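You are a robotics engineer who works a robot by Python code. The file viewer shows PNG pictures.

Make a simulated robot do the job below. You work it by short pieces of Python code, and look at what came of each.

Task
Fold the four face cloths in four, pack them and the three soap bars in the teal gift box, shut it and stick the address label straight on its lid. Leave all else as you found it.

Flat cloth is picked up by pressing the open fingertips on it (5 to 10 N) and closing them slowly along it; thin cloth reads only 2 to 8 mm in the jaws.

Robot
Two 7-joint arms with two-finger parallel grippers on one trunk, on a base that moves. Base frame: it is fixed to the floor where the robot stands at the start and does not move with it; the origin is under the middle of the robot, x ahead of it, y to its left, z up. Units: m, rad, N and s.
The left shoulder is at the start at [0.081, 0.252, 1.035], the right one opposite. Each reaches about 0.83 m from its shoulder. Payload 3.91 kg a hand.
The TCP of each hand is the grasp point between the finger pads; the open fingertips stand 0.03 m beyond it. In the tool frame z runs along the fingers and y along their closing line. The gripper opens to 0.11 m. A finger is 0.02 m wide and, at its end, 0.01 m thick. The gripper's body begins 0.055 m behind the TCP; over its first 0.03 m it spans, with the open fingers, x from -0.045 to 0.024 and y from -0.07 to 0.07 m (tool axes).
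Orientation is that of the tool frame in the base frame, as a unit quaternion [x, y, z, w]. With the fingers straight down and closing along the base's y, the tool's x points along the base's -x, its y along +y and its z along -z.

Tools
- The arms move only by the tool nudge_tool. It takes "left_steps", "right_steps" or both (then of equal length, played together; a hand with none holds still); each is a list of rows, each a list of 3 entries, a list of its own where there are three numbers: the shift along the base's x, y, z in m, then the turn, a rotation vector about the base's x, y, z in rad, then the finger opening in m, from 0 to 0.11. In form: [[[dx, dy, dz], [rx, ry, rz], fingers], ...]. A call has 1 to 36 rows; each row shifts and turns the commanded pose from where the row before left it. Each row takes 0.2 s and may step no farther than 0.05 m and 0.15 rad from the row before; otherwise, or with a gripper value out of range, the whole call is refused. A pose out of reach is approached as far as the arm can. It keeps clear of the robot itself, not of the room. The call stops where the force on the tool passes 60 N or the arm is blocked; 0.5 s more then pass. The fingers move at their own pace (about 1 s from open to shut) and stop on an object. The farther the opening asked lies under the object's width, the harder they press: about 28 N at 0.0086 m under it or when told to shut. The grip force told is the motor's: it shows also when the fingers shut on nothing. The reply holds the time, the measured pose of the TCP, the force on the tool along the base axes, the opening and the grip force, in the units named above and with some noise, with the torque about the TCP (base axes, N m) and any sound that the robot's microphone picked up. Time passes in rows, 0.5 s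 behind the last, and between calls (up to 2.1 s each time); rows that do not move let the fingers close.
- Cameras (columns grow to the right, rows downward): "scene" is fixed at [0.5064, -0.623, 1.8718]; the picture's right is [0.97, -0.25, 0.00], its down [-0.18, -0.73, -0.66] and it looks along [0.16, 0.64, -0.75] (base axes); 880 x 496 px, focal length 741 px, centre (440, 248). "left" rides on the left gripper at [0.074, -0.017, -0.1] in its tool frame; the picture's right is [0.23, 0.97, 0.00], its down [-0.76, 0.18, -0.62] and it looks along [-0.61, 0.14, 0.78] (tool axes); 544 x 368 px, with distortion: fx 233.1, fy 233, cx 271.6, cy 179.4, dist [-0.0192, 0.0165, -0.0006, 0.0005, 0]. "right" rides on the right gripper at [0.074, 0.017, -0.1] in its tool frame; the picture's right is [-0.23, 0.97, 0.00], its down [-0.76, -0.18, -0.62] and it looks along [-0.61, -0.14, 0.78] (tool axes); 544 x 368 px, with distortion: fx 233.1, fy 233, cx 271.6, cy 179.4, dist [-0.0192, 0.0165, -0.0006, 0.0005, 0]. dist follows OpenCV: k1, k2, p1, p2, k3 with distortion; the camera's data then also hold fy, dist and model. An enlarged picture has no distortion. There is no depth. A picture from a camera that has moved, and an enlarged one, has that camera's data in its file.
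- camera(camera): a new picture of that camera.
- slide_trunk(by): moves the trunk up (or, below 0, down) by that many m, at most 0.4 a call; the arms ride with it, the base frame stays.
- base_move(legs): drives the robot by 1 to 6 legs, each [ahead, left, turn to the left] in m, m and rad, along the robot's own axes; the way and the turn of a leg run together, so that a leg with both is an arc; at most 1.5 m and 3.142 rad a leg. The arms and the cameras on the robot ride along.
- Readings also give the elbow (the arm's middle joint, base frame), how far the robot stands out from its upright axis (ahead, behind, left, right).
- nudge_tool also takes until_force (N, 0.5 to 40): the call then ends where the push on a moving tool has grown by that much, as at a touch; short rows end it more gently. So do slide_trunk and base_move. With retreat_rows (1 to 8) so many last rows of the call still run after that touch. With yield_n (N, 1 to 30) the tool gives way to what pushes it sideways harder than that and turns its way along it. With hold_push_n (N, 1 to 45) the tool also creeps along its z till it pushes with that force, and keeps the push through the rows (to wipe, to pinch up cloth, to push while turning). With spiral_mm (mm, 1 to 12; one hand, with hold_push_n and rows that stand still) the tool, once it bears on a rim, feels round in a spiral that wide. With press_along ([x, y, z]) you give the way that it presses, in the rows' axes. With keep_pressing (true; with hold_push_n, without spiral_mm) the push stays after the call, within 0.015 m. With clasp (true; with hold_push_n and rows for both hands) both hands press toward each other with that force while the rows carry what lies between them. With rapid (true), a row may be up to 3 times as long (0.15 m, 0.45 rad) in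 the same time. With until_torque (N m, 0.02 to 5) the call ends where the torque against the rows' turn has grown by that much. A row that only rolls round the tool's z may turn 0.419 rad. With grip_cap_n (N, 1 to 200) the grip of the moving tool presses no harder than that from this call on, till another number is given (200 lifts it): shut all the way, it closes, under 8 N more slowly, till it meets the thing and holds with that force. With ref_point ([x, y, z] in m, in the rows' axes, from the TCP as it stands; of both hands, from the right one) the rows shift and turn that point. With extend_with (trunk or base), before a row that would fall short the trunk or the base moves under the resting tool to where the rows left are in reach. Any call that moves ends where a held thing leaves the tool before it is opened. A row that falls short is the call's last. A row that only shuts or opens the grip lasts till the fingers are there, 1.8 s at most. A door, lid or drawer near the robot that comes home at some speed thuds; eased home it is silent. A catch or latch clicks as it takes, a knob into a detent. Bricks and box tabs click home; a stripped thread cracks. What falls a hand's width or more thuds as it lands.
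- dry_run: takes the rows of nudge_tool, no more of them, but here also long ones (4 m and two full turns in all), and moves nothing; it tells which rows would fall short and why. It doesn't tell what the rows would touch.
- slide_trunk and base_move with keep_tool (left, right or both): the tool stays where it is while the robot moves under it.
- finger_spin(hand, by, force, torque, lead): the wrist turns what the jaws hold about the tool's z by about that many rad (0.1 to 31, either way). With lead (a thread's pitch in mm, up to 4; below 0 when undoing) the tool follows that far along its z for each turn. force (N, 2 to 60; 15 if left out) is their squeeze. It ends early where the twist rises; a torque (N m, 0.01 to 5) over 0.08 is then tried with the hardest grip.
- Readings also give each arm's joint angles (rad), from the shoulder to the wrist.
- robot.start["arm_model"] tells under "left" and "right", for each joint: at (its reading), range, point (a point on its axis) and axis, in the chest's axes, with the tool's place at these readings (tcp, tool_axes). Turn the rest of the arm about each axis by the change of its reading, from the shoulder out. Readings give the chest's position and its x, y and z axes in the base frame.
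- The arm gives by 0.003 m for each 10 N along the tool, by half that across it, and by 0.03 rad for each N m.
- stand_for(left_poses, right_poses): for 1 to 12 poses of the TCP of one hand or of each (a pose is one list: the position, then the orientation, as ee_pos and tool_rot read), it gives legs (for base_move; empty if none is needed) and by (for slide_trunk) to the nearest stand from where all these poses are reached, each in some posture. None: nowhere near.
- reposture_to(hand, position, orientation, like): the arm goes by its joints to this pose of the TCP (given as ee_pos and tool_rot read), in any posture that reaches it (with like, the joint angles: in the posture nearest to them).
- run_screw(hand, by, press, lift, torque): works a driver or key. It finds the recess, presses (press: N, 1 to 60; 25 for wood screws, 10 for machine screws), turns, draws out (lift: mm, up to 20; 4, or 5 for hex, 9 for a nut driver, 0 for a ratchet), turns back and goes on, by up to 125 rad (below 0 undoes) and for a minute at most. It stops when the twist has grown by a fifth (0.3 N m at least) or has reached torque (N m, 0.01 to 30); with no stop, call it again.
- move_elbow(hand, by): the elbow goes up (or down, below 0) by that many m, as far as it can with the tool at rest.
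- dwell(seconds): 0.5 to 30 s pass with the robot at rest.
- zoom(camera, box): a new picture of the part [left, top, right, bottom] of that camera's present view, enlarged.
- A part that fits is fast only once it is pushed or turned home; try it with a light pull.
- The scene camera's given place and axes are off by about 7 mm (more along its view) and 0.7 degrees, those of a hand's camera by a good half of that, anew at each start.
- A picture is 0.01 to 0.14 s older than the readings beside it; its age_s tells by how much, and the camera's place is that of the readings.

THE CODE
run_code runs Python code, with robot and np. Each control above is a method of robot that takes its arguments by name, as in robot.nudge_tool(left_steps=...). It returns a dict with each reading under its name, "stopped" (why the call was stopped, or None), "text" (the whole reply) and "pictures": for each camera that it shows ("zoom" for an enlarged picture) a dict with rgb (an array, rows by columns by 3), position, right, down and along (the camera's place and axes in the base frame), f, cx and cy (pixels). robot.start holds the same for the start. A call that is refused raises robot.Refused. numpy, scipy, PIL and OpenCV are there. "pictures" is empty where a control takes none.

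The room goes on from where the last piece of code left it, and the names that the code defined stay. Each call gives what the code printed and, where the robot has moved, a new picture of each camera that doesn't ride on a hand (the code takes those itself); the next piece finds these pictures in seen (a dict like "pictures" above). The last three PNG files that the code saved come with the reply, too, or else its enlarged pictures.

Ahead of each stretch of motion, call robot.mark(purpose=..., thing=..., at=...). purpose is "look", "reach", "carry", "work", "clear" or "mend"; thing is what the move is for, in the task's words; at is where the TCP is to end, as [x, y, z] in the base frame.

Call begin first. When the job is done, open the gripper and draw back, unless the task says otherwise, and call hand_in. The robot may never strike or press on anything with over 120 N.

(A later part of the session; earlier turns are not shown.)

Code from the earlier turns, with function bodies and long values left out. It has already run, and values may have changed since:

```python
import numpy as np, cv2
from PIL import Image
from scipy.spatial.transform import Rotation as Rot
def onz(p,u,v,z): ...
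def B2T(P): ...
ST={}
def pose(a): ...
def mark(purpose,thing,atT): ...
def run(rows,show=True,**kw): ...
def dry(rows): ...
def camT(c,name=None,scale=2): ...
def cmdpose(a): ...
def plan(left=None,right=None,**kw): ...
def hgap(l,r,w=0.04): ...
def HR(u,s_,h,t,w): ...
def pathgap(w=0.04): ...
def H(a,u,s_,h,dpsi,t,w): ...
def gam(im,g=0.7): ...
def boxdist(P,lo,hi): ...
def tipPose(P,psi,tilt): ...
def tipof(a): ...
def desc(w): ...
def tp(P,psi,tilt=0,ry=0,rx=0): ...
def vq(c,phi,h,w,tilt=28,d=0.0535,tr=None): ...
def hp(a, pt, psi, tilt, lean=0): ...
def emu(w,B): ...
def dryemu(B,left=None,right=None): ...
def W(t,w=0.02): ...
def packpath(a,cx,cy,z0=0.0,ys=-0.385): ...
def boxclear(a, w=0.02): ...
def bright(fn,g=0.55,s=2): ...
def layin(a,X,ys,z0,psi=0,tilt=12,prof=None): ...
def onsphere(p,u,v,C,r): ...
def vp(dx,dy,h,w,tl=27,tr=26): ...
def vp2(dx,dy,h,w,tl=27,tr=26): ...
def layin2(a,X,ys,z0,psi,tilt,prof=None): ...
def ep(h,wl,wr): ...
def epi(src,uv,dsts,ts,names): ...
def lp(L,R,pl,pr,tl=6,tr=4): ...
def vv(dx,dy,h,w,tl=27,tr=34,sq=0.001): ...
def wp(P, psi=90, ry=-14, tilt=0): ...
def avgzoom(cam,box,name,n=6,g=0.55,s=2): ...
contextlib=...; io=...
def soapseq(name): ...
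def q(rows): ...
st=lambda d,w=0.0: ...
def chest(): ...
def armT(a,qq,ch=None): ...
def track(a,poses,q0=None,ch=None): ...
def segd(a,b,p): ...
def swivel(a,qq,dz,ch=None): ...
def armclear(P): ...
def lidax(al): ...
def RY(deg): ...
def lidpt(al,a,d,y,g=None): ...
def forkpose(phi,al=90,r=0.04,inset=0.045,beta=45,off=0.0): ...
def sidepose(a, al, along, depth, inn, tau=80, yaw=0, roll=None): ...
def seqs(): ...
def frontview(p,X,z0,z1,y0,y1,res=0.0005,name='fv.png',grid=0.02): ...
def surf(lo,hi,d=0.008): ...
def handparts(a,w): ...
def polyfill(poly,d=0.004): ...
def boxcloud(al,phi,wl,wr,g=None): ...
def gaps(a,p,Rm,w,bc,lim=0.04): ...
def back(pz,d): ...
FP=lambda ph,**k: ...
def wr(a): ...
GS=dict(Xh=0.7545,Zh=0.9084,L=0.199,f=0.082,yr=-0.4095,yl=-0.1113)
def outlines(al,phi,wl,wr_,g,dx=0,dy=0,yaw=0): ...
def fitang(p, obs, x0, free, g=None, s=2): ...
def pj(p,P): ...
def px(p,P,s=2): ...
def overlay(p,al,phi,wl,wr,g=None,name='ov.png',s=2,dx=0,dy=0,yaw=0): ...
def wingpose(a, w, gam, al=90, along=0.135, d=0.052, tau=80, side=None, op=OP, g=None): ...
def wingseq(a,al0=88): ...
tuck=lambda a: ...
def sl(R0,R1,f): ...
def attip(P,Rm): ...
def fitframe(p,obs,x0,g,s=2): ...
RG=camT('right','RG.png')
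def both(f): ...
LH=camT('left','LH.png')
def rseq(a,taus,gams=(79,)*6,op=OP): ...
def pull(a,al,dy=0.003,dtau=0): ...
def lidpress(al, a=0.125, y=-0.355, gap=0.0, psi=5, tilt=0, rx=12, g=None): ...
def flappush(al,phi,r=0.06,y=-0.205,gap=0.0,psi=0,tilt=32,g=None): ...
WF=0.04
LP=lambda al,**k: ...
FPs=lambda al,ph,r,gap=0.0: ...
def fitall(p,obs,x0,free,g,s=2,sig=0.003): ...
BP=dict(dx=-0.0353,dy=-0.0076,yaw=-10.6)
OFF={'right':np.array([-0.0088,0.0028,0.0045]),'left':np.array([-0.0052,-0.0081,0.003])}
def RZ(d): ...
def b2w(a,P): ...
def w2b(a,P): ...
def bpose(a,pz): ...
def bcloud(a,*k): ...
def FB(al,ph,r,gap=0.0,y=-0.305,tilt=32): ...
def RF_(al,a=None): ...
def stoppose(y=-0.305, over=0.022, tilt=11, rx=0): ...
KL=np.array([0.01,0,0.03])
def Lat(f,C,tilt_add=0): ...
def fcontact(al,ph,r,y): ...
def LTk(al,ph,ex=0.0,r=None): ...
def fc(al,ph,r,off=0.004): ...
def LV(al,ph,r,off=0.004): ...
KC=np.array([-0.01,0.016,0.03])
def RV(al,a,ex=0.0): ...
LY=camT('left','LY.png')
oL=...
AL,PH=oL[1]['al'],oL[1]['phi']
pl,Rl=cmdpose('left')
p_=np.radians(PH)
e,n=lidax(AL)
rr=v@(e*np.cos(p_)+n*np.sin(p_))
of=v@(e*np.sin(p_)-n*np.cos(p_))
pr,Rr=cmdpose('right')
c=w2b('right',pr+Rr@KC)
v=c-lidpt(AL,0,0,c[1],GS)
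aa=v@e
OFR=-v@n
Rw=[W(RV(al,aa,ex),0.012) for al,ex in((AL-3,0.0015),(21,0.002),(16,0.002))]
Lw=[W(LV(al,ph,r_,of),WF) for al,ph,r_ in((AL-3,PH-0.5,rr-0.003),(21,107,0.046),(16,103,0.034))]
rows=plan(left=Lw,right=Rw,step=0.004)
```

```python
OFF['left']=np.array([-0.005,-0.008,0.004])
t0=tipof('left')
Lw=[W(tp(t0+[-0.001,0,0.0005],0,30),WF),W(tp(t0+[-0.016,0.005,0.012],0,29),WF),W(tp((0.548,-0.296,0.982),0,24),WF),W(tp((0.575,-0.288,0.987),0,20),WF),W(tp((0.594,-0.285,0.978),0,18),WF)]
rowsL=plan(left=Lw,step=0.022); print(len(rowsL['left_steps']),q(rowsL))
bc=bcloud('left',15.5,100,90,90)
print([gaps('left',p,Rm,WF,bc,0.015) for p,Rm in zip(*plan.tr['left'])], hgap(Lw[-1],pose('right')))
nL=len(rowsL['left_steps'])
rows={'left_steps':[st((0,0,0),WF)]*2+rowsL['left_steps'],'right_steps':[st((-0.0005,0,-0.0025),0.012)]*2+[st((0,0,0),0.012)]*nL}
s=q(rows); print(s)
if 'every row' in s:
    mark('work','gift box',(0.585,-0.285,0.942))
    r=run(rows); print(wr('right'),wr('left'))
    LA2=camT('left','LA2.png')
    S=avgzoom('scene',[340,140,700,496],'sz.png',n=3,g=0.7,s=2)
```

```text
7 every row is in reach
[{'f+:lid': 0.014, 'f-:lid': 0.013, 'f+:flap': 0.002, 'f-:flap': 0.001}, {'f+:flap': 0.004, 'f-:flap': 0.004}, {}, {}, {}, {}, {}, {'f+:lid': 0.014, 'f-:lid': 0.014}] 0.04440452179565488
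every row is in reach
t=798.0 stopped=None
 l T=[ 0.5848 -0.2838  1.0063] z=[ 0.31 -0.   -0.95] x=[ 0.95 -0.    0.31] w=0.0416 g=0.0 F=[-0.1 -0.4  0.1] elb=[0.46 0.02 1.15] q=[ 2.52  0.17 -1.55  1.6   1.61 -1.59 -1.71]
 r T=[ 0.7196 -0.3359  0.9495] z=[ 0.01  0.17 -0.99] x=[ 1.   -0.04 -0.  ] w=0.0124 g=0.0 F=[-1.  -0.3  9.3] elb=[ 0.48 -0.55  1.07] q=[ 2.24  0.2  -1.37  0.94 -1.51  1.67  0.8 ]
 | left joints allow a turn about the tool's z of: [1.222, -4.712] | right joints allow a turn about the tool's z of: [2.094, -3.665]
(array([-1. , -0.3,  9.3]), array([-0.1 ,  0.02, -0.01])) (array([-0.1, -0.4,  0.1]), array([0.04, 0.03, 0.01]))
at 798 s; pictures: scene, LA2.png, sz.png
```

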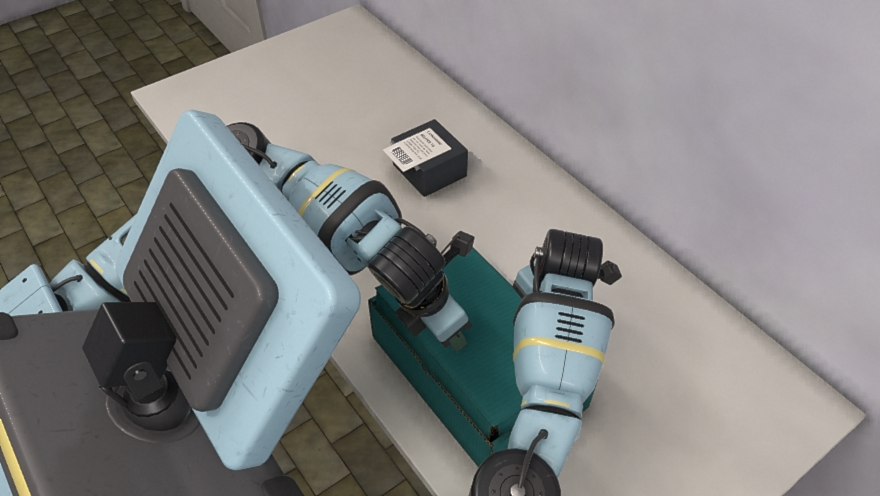

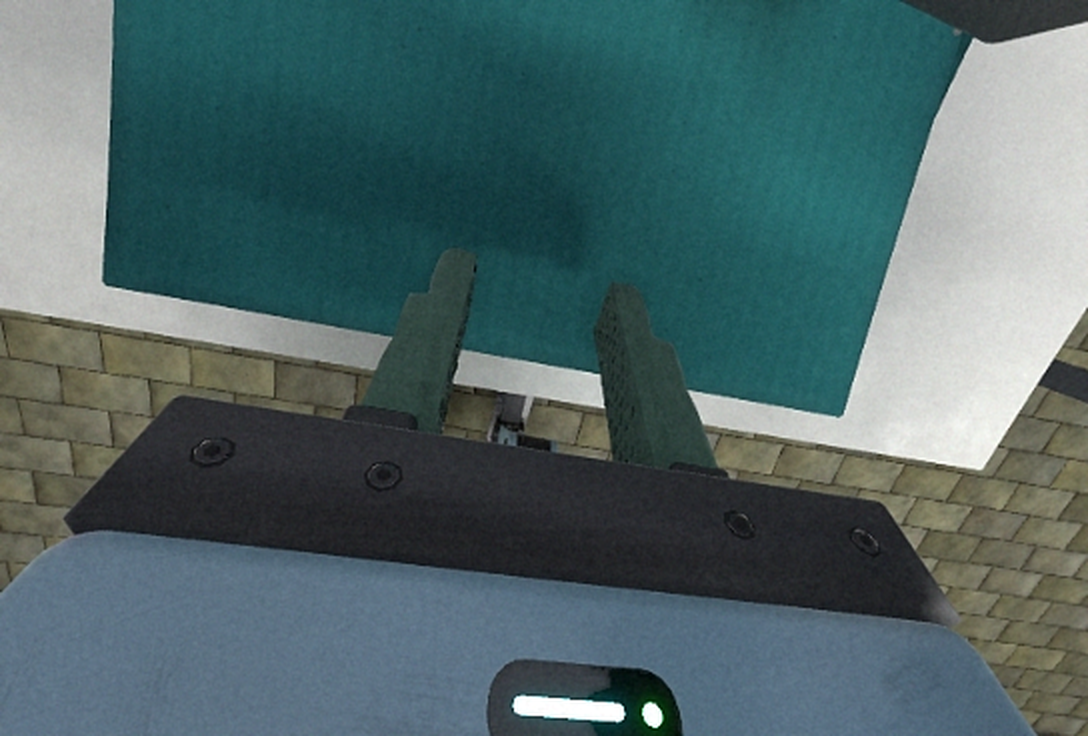

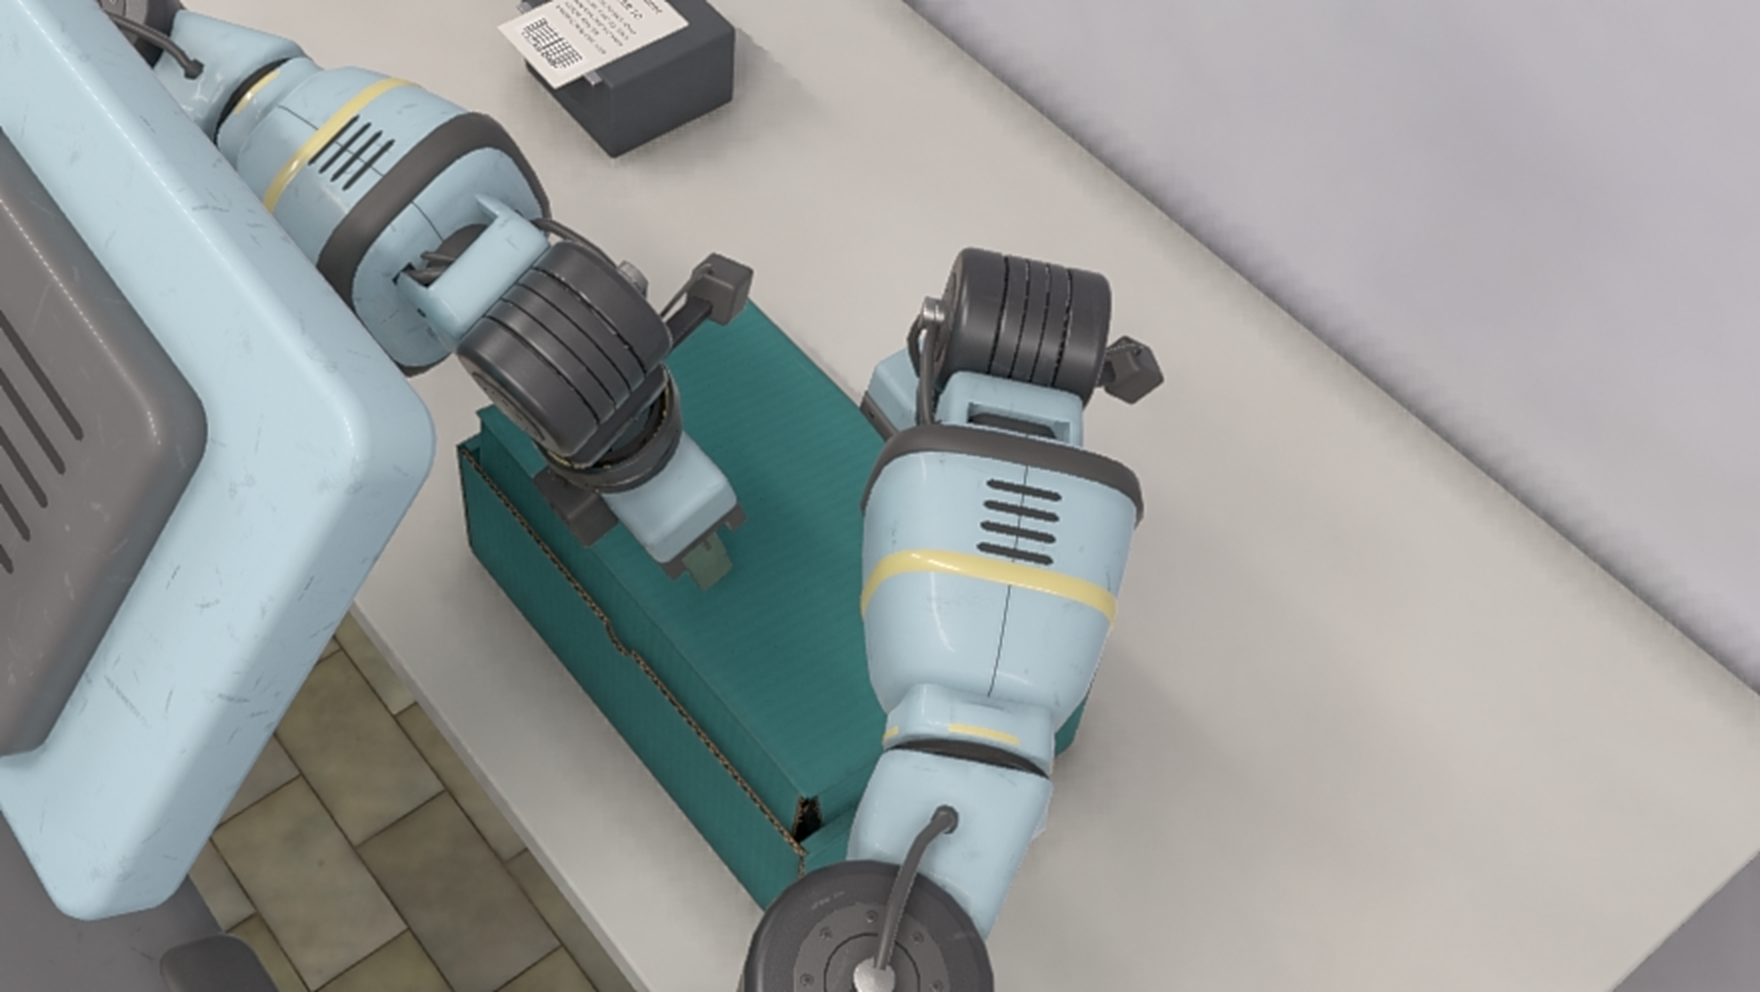

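```python
pl,Rl=cmdpose('left'); pr,Rr=cmdpose('right')
Lw=[W((pl+[-0.001,0,-0.022],Rl),WF),W((pl+[-0.003,0,-0.036],Rl),WF),W((pl+[-0.004,0,-0.046],Rl),WF),W((pl+[-0.004,0,-0.052],Rl),WF)]
Rw=[W((pr,Rr),0.012),W((pr+[0,-0.002,0.004],Rr),0.012),W((pr+[0,-0.02,0.022],Rr),0.012),W((pr+[-0.005,-0.055,0.04],Rr),0.012)]
rows=plan(left=Lw,right=Rw,step=0.018); print(len(rows['left_steps']),q(rows),[round(hgap(l,r_),3) for l,r_ in zip(zip(*plan.tr['left']),zip(*plan.tr['right']))])
r=run(rows); print(wr('left'),tipof('left'))
if r['stopped'] is None and B2T(ST['left_contact_force'])[2]<9:
    r=run({'left_steps':[st((0,0,-0.003),WF)]*6},until_force=7); print(wr('left'),tipof('left'))
LB2=camT('left','LB2.png')
S=avgzoom('scene',[340,200,640,496],'sz.png',n=3,g=0.7,s=2)
```

```text
7 every row is in reach [np.float64(0.046), np.float64(0.045), np.float64(0.043), np.float64(0.047), np.float64(0.057), np.float64(0.063), np.float64(0.07), np.float64(0.074)]
t=799.8 stopped=None
 l T=[ 0.5811 -0.2847  0.9551] z=[ 0.31  0.   -0.95] x=[ 0.95 -0.    0.31] w=0.0413 g=0.1 F=[-0.9  0.2  2.1] elb=[0.47 0.02 1.13] q=[ 2.45  0.17 -1.62  1.66  1.55 -1.52 -1.65]
 r T=[ 0.715  -0.3916  0.9866] z=[ 0.01  0.17 -0.98] x=[ 1.   -0.04  0.  ] w=0.0124 g=0.0 F=[-0.4  0.1  1. ] elb=[ 0.47 -0.59  1.09] q=[ 2.28  0.32 -1.34  1.02 -1.48  1.74  0.77]
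 | left joints allow a turn about the tool's z of: [1.222, -4.712] | right joints allow a turn about the tool's z of: [2.269, -3.665]
(array([-0.9,  0.2,  2.1]), array([ 0.03,  0.11, -0.02])) [ 0.5904 -0.2846  0.9266]
t=801.8 stopped=stopped in row 6 (left hand): the force on the tool changed by as much as was asked; the commanded pose now lies on the row's line, as far along as the tool got
 l T=[ 0.5812 -0.2843  0.9409] z=[ 0.31  0.   -0.95] x=[ 0.95 -0.    0.31] w=0.0413 g=0.0 F=[-0.1  0.2  1.3] elb=[0.47 0.02 1.13] q=[ 2.43  0.18 -1.63  1.68  1.52 -1.51 -1.64]
 r T=[ 0.7153 -0.3914  0.9863] z=[ 0.01  0.17 -0.99] x=[ 1.   -0.04  0.  ] w=0.0124 g=0.0 F=[-0.4 -0.   0.9] elb=[ 0.47 -0.59  1.09] q=[ 2.28  0.32 -1.34  1.02 -1.48  1.74  0.77]
 | left joints allow a turn about the tool's z of: [1.222, -4.712] | stopped in row 6 (left hand): the force on the tool changed by as much as was asked; the commanded pose now lies on the row's line, as far along as the tool got
(array([-0.1,  0.2,  1.3]), array([ 0.03,  0.04, -0.01])) [ 0.5904 -0.2842  0.9124]
at 802 s; pictures: scene, LB2.png, sz.png
```

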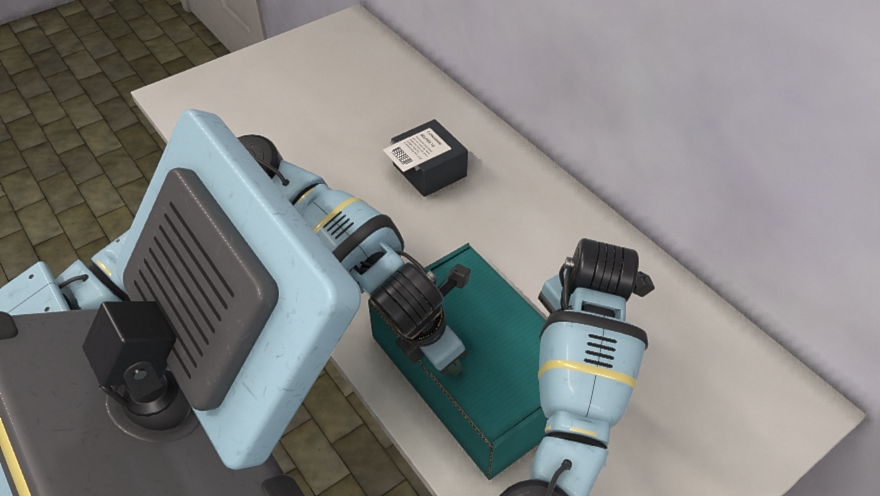

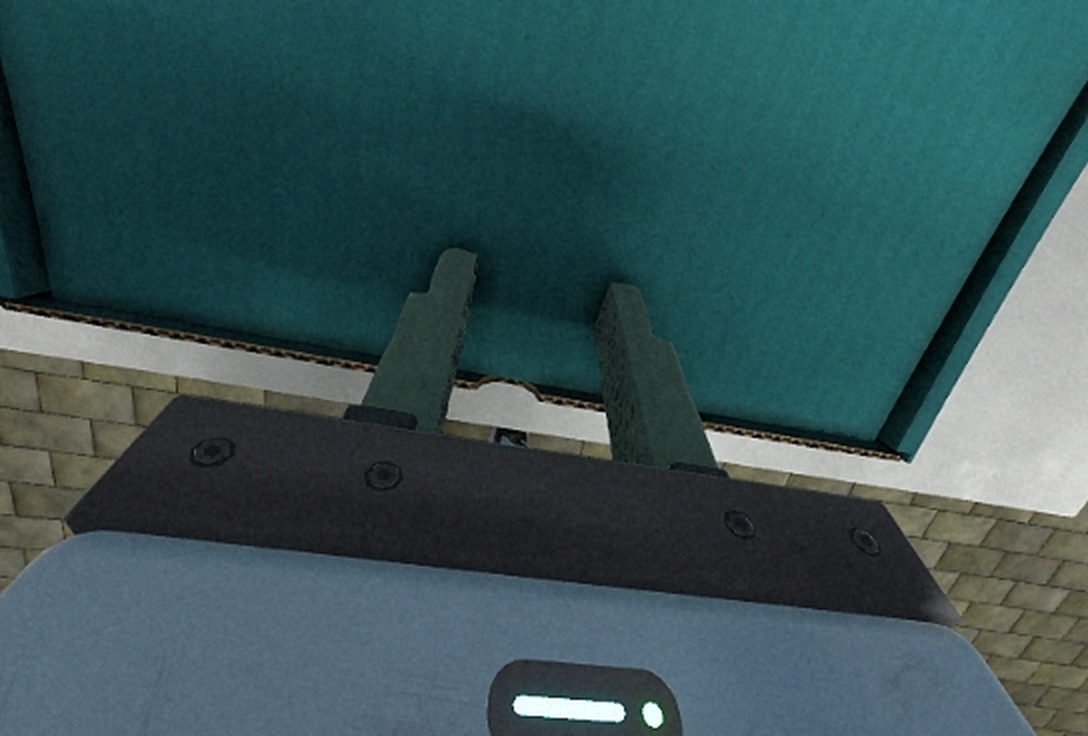

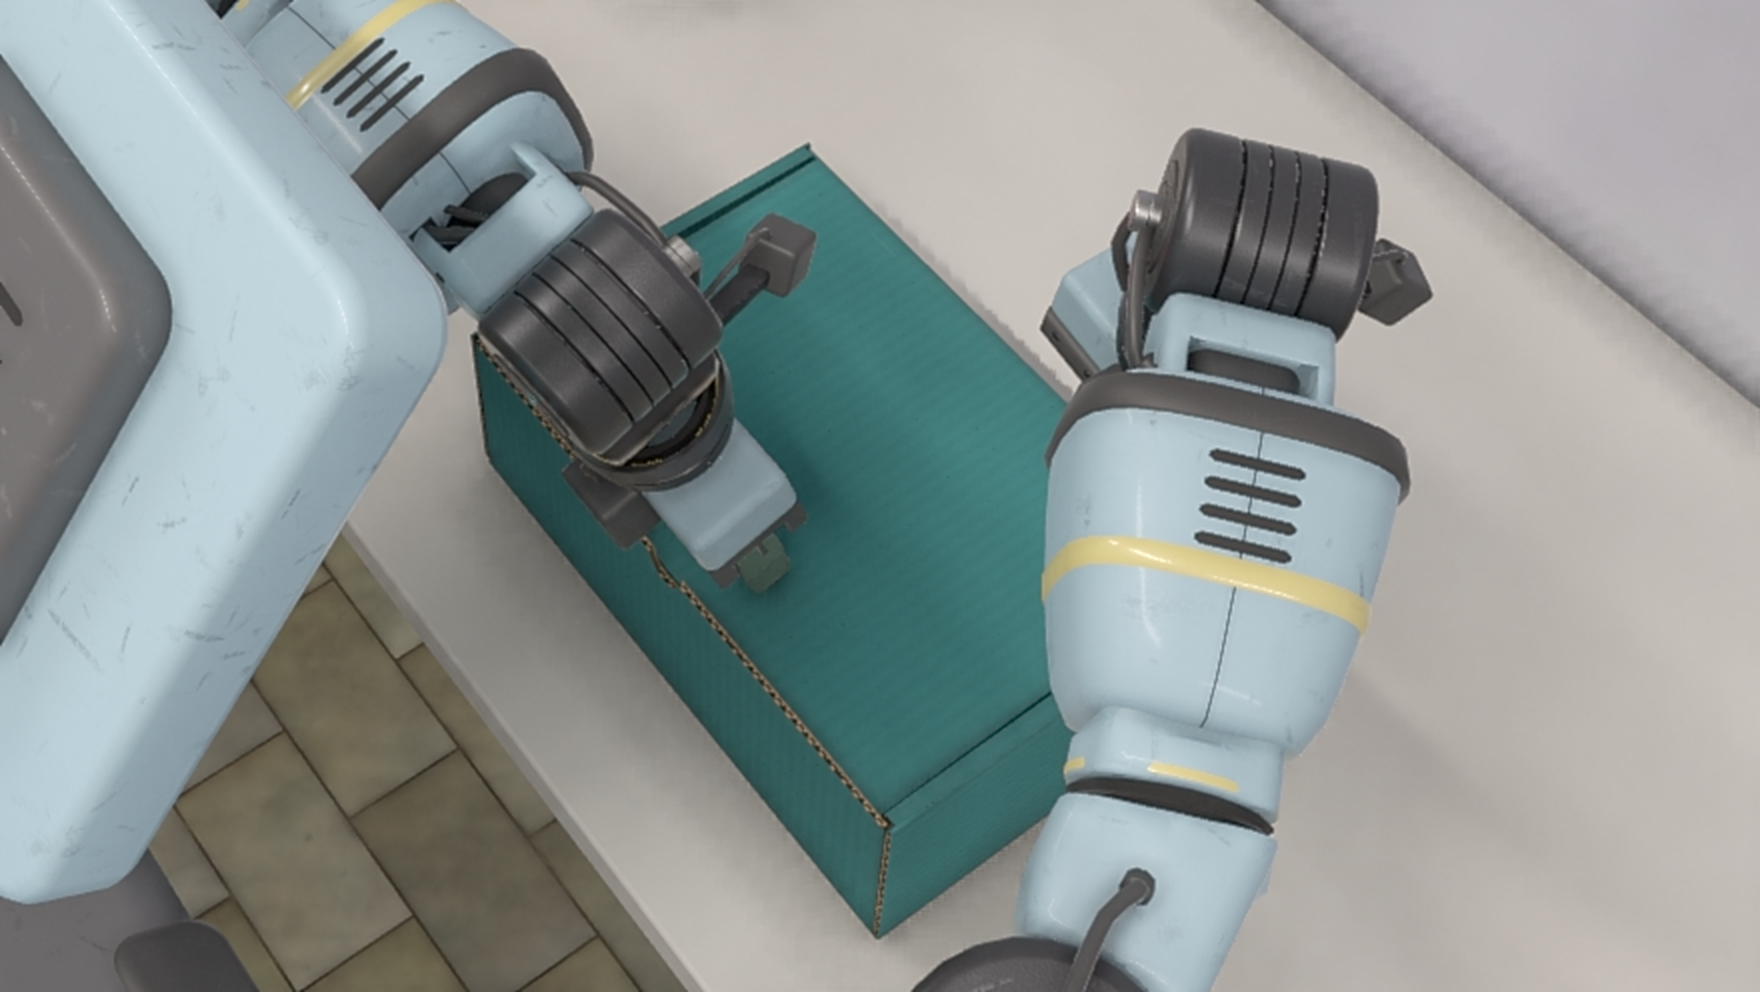

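```python
SL=avgzoom('scene',[372,110,482,205],'sl.png',n=8,g=0.8,s=2)
im=cv2.resize(LH['rgb'][100:215,0:145],None,fx=8,fy=8,interpolation=cv2.INTER_CUBIC); Image.fromarray(im).save('lh.png')
im=cv2.resize(RG['rgb'][20:85,245:325],None,fx=12,fy=12,interpolation=cv2.INTER_CUBIC); Image.fromarray(im).save('rg.png')
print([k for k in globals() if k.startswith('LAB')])
```

```text
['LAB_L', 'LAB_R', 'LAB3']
at 802 s; pictures: sl.png, lh.png, rg.png
```

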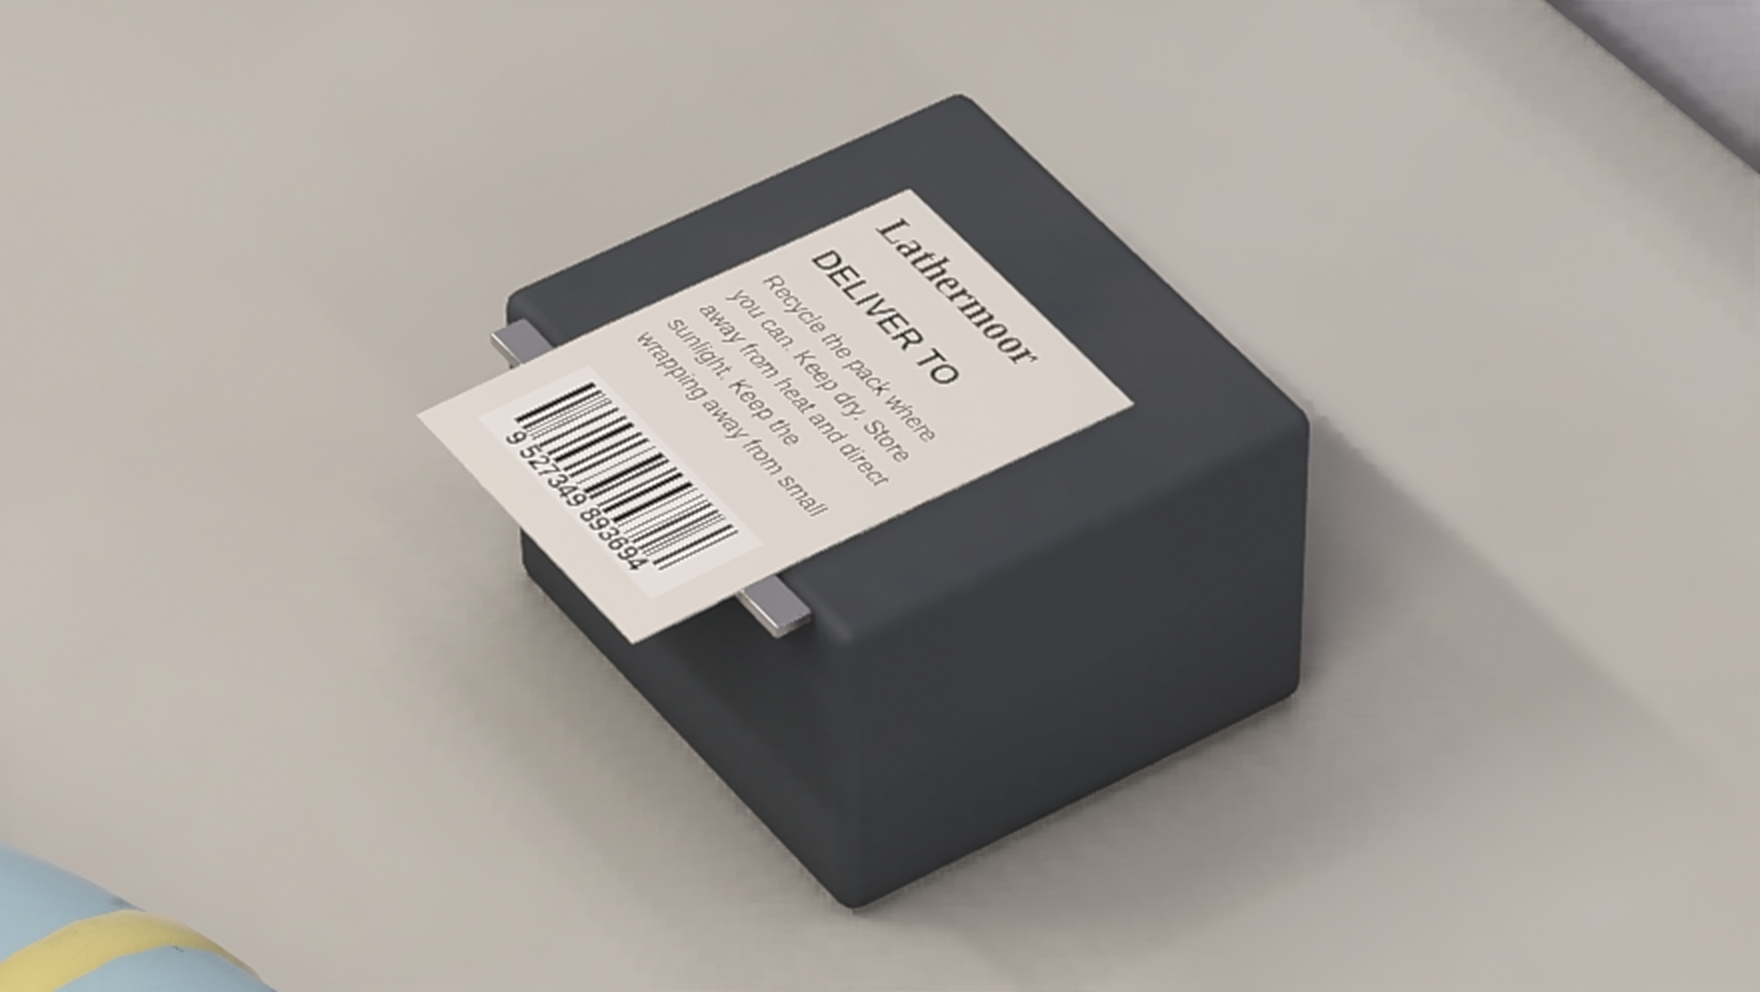

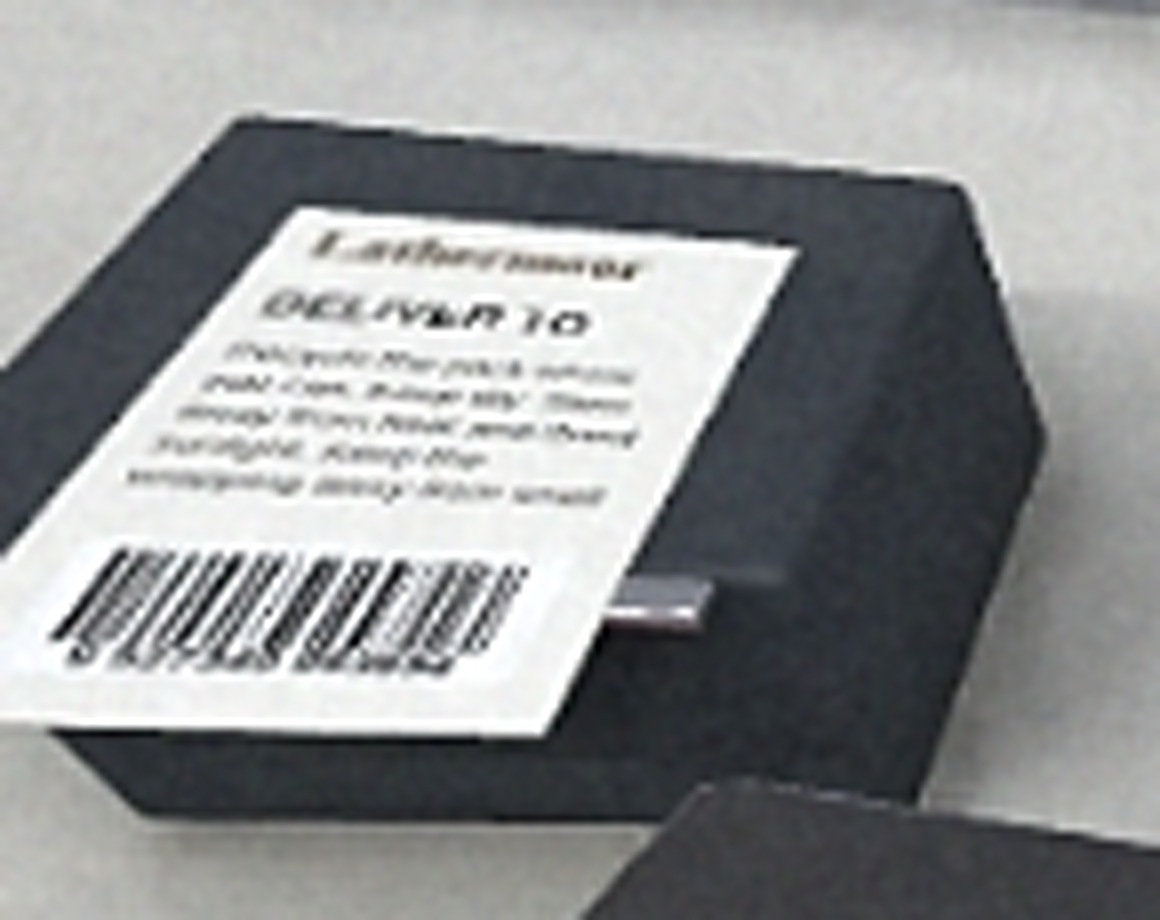

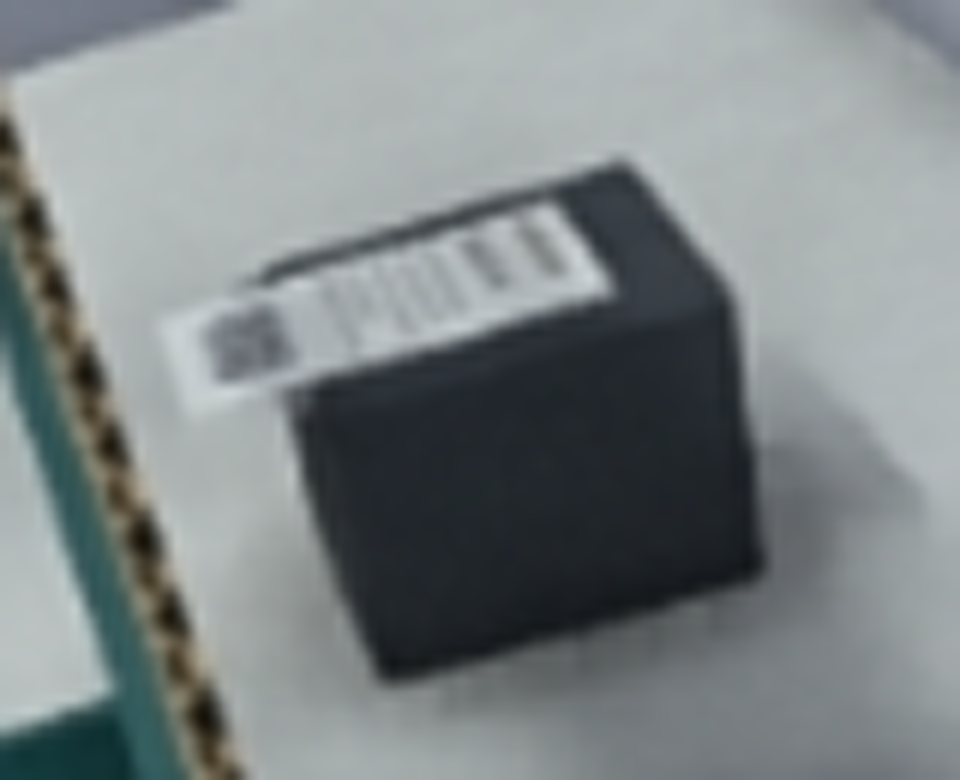

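```python
print(pose('left'), pose('right'))
```

```text
(array([ 0.5812, -0.2843,  0.9409]), array([[ 0.9511,  0.0003,  0.3088],
       [-0.0009, -1.    ,  0.0038],
       [ 0.3088, -0.0039, -0.9511]])) (array([ 0.7153, -0.3914,  0.9863]), array([[ 0.9993, -0.0377,  0.0085],
       [-0.0386, -0.9844,  0.1715],
       [ 0.0019, -0.1717, -0.9852]]))
at 802 s; pictures: none, as the robot has not moved
```

```python
S0=camT('scene','s0.png',2)
LH=camT('left','lh.png',2)
SL=avgzoom('scene',[400,110,520,190],'sl.png',n=4,g=0.8,s=1) if False else None
print(S0['rgb'].shape)
for P in [(0.789,0.124,0.878),(0.904,0.198,0.878),(0.662,-0.275,0.908)]:
    print(px(S0,np.array(P),1))
```

```text
(496, 880, 3)
[403.8184 171.8525]
[429.7559 128.6783]
[480.3615 334.3962]
at 802 s; pictures: s0.png, lh.png
```

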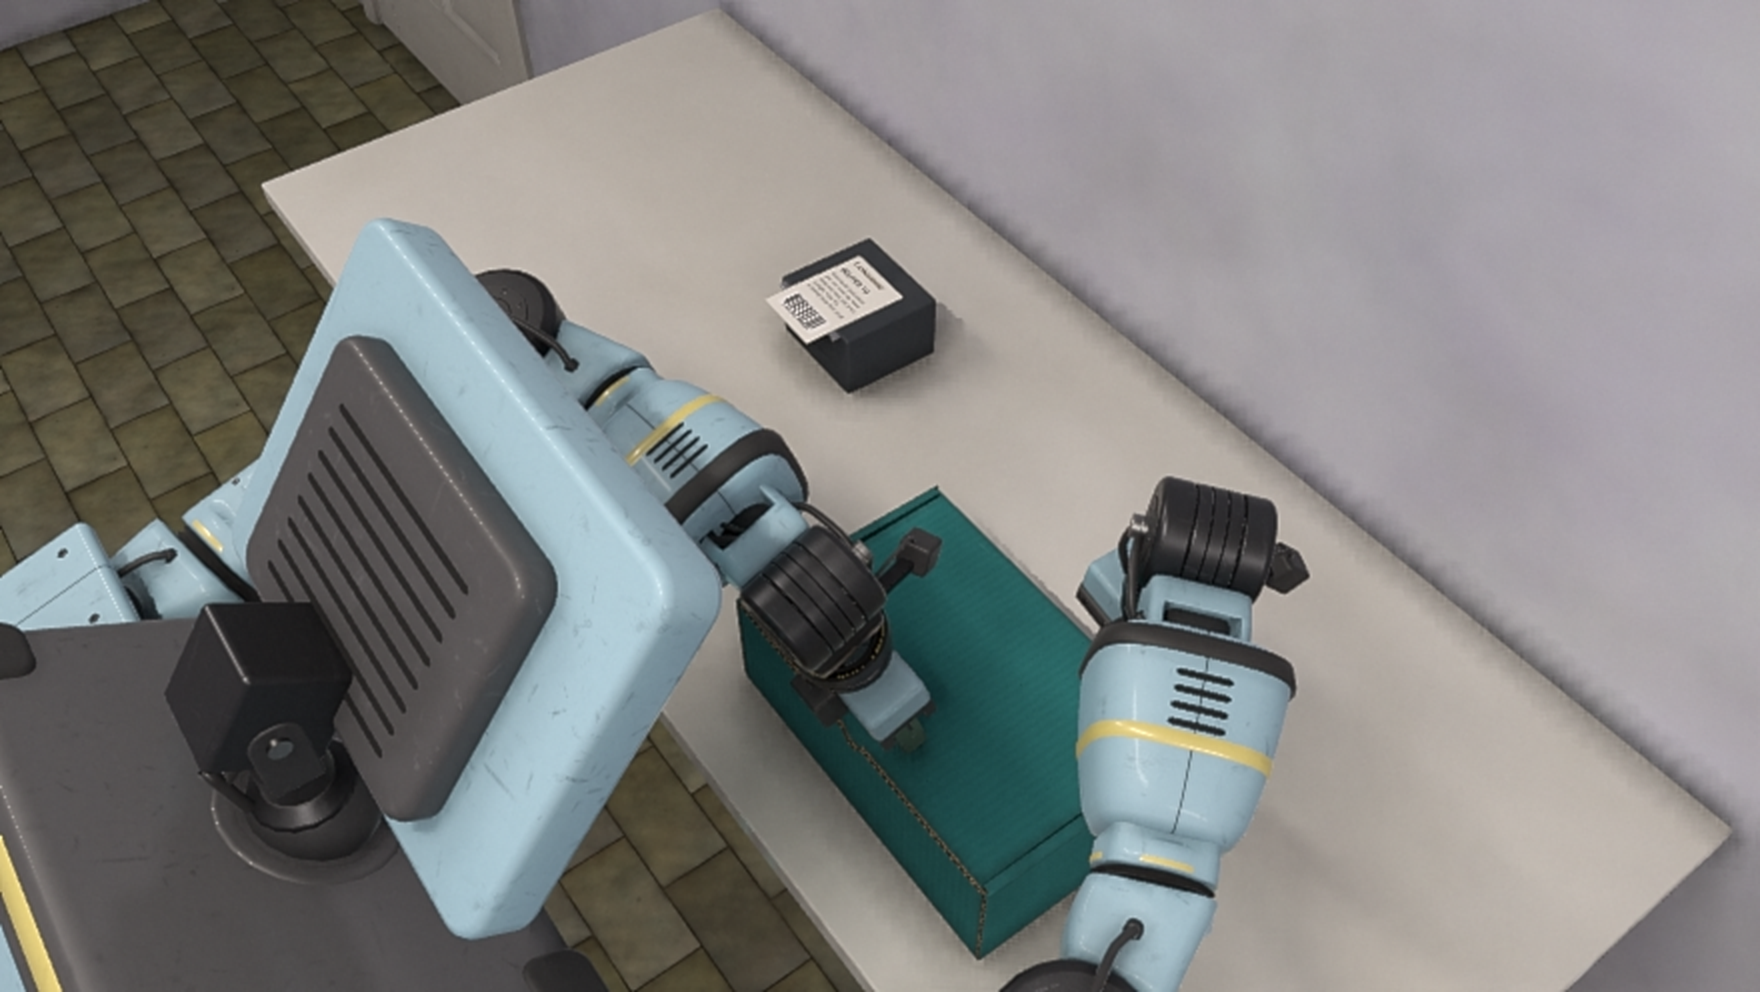

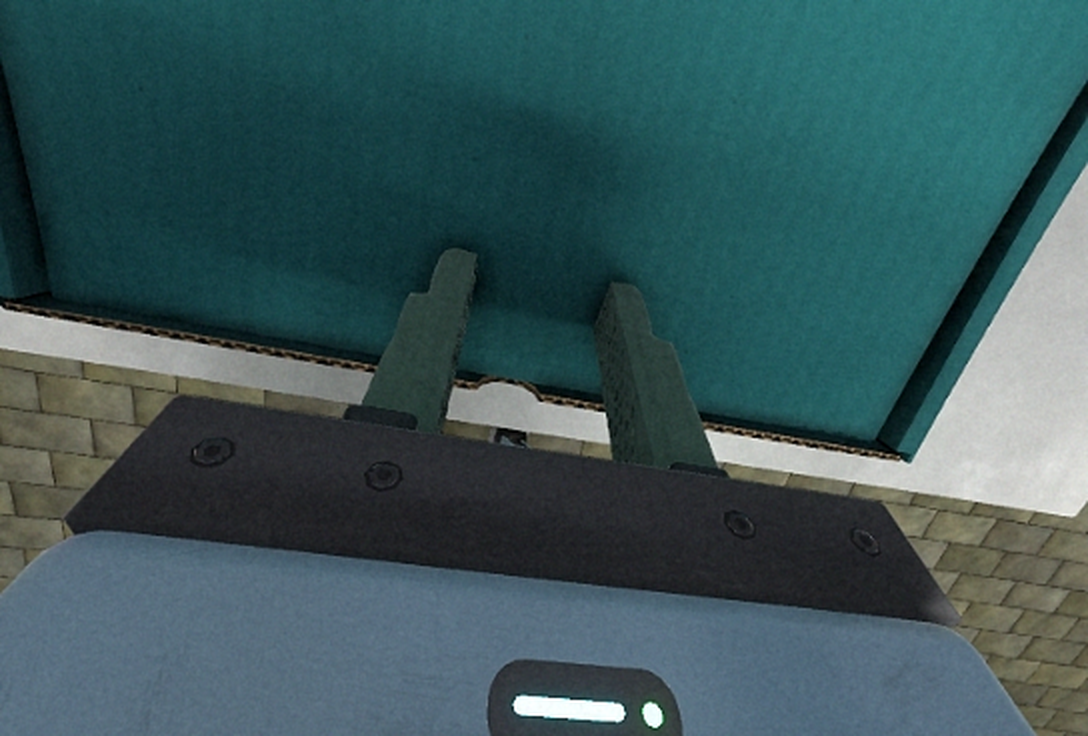

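```python
SL=avgzoom('scene',[372,110,492,200],'sl.png',n=5,g=0.8,s=2)
print(SL['rgb'].shape)
RH=camT('right','rh.png',2)
```

```text
(496, 880, 3)
at 802 s; pictures: sl.png, rh.png
```

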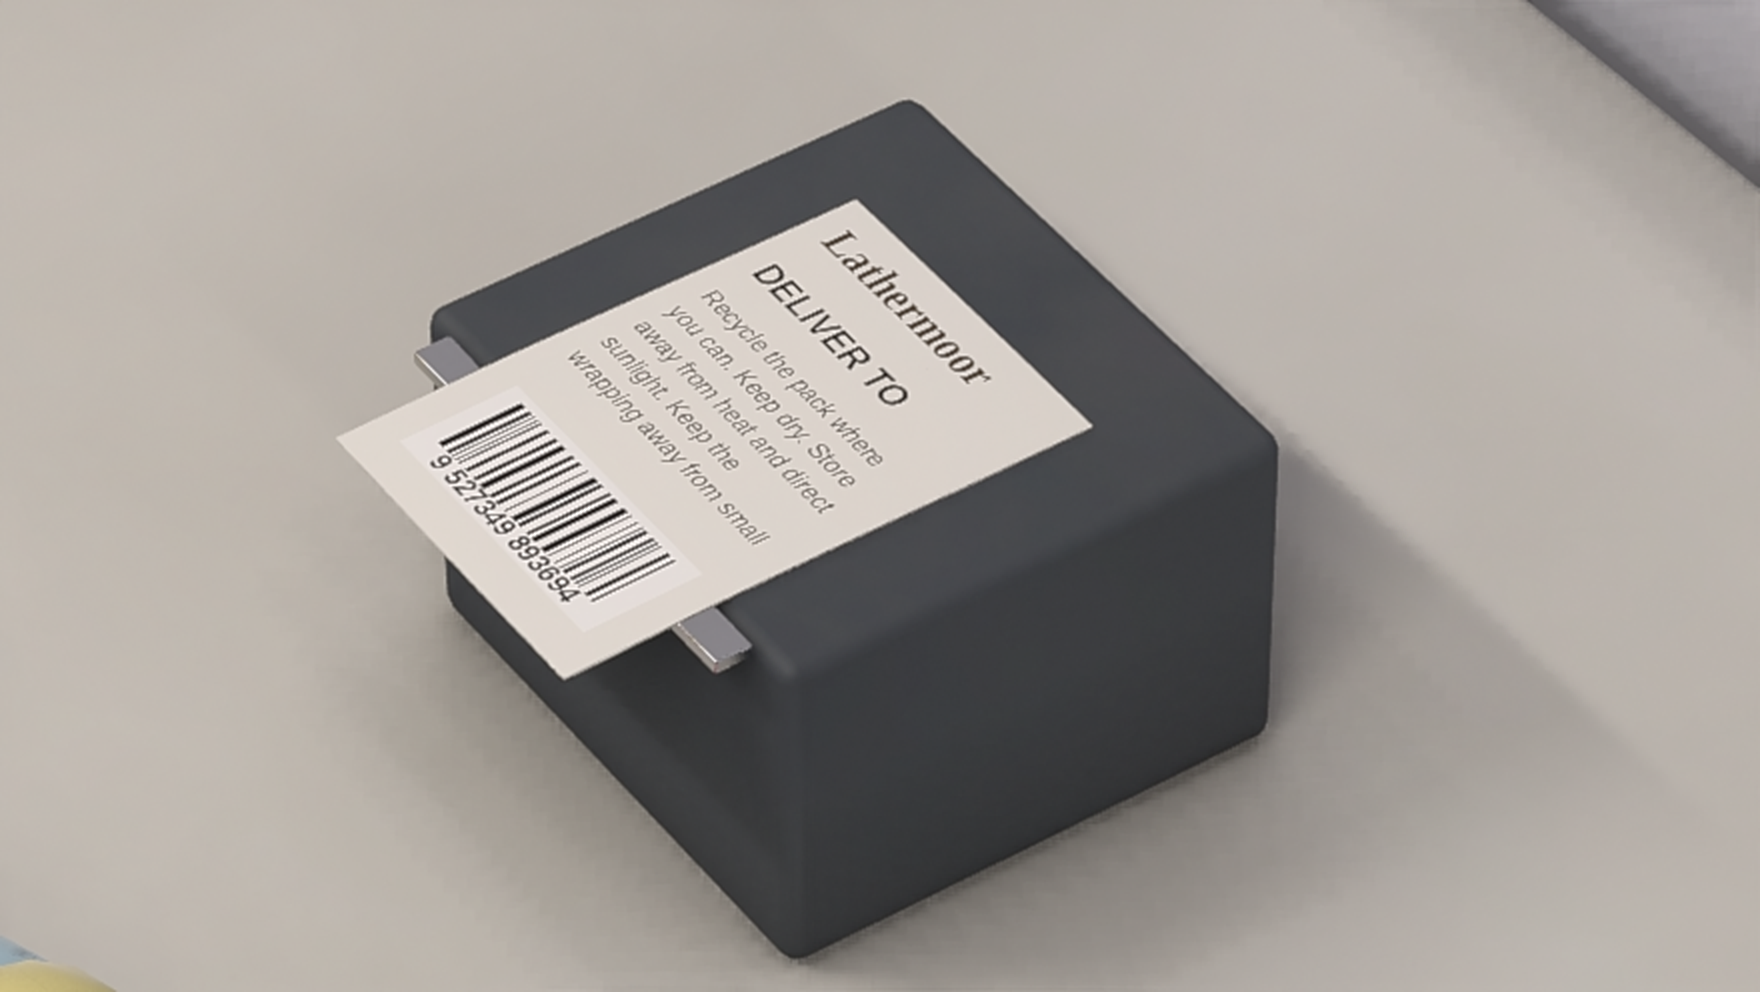

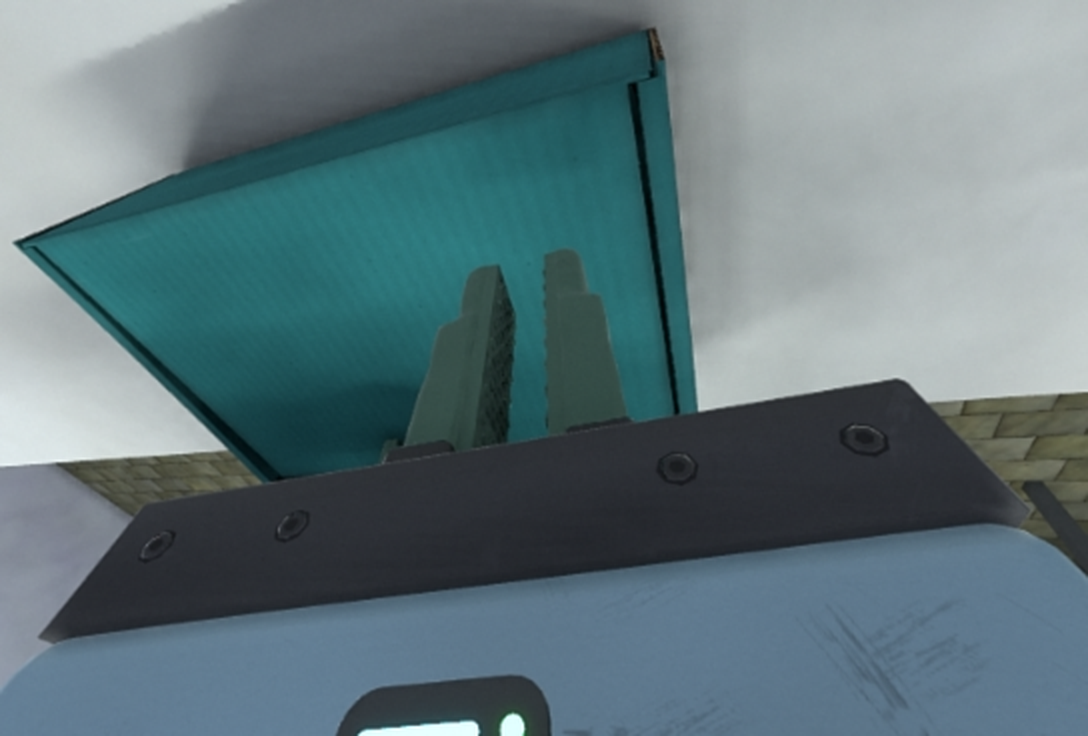

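```python
h=lambda u,v:(u/2-0.5,v/2-0.5)
cs={'nl':(336,438),'fl':(857,199),'fr':(1093,426),'nr':(565,680)}
for z in (0.872,0.878,0.884):
    C={k:onz(SL,*h(*v),z) for k,v in cs.items()}
    print(z,{k:np.round(v[:2],4) for k,v in C.items()})
    print('  L',np.linalg.norm(C['fl']-C['nl']),np.linalg.norm(C['fr']-C['nr']),'W',np.linalg.norm(C['fl']-C['fr']),np.linalg.norm(C['nl']-C['nr']),
      'yaw',[round(np.degrees(np.arctan2(*(C[a]-C[b])[1::-1])),2) for a,b in (('fl','nl'),('fr','nr'),('fl','fr'),('nl','nr'))])
# dispenser bottom corners
for nm,uv in {'bl':(449,604),'br':(795,960),'bfr':(1268,730)}.items(): print(nm,onz(SL,*h(*uv),0.80))
for z in (0.872,0.878,0.884):
  print(z,[np.round(onz(SL,*h(*uv),z)[:2],4) for uv in [(428,315),(790,675),(1281,440),(908,96),(415,354),(717,664),(751,649)]])
```

```text
0.872 {'nl': array([0.7942, 0.2057]), 'fl': array([0.9094, 0.2036]), 'fr': array([0.9073, 0.127 ]), 'nr': array([0.792 , 0.1287])}
  L 0.1152036247014741 0.11530641237813585 W 0.07662213957821991 0.077005699976419 yaw [np.float64(-1.03), np.float64(-0.84), np.float64(88.42), np.float64(88.35)]
0.878 {'nl': array([0.7908, 0.1999]), 'fl': array([0.9053, 0.1978]), 'fr': array([0.9032, 0.1217]), 'nr': array([0.7886, 0.1234])}
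  L 0.11451392329732586 0.11461609560441799 W 0.07616341792434042 0.07654468202200308 yaw [np.float64(-1.03), np.float64(-0.84), np.float64(88.42), np.float64(88.35)]
0.884 {'nl': array([0.7874, 0.1941]), 'fl': array([0.9012, 0.1921]), 'fr': array([0.8991, 0.1164]), 'nr': array([0.7852, 0.1181])}
  L 0.11382422189317717 0.11392577883070035 W 0.07570469627046127 0.0760836640675873 yaw [np.float64(-1.03), np.float64(-0.84), np.float64(88.42), np.float64(88.35)]
bl [0.8264 0.223  0.8   ]
br [0.8247 0.1065 0.8   ]
bfr [0.9318 0.1032 0.8   ]
0.872 [array([0.8264, 0.2238]), array([0.8248, 0.1063]), array([0.9326, 0.1038]), array([0.9346, 0.2221]), array([0.8185, 0.2163]), array([0.816 , 0.1162]), array([0.8231, 0.1158])]
0.878 [array([0.8228, 0.2179]), array([0.8213, 0.1011]), array([0.9284, 0.0986]), array([0.9303, 0.2162]), array([0.815 , 0.2104]), array([0.8125, 0.1109]), array([0.8195, 0.1105])]
0.884 [array([0.8193, 0.212 ]), array([0.8177, 0.0959]), array([0.9242, 0.0935]), array([0.9261, 0.2103]), array([0.8114, 0.2046]), array([0.809 , 0.1057]), array([0.816 , 0.1053])]
at 802 s; pictures: none, as the robot has not moved
```

```python
def HR(pitch,yaw=0,side=-1):
    # fingers point along +X (yaw), pitched down; closing line in the vertical plane; camera on the right (side=-1) or left
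    z=np.array([np.cos(np.radians(pitch)),0,-np.sin(np.radians(pitch))]); x=np.array([0,side,0.]); y=np.cross(z,x)
    return Rot.from_euler('z',yaw,degrees=True).as_matrix()@np.stack([x,y,z],1)
def hp(P,pitch,yaw=0,side=-1): return attip(P,HR(pitch,yaw,side))
p0,R0=cmdpose('left')
for side in (-1,1):
  for pitch in (20,30):
    Rg=HR(pitch,-1,side)
    path=[W(attip((0.590,-0.284,0.95),R0),0.041),W(attip((0.66,-0.08,0.99),sl(R0,Rg,0.5)),0.035),W(hp((0.755,0.155,0.91),pitch,-1,side),0.03),W(hp((0.804,0.155,0.88),pitch,-1,side),0.03),
          W(hp((0.78,0.155,0.98),pitch,-1,side),0.0),W(hp((0.63,-0.283,0.97),pitch,0,side),0),W(hp((0.615,-0.283,0.92),pitch,0,side),0)]
    rows=plan(left=path,step=0.049,rstep=0.147,ease=False)
    print(side,pitch,len(rows['left_steps']))
    with contextlib.redirect_stdout(io.StringIO()): d=dry(rows)
    print(d['text'][:600])
    tr=track('left',[(x[0],x[1]) for x in plan.tr['left']]) if isinstance(plan.tr,dict) else None
    if tr:
        for i in range(0,len(tr),4): print('  ',i,np.round(tr[i][0],2),np.round(tr[i][1][3],3))
        print('  end',np.round(tr[-1][0],2),np.round(tr[-1][1][3],3))
print([j['range'] for j in robot.start['arm_model']['left']['joints']] if 'joints' in robot.start['arm_model']['left'] else robot.start['arm_model']['left'])
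```

```text
-1 20 39
left hand would fall short: row 12 (row 12: joint 3, 7 at its end (1 is at the shoulder); short by 0.008 m and 0.0 rad; another posture of the arm reaches the last pose; with extend_with the robot looks for a place from which the rows are in reach)
Traceback (most recent call last):
  File "code349", line 16, in <module>
    tr=track('left',[(x[0],x[1]) for x in plan.tr['left']]) if isinstance(plan.tr,dict) else None
       ~~~~~^^^^^^^^^^^^^^^^^^^^^^^^^^^^^^^^^^^^^^^^^^^^^^^
  File "code267", line 11, in track
    e=np.r_[p-t,Rot.from_matrix(Rm@R_.T).as_rotvec()*0.3]
                ~~~~~~~~~~~~~~~^^^^^^^^^
ValueError: Expected `matrix` to have shape (3, 3) or (N, 3, 3), got (3,)
at 802 s; pictures: scene
```

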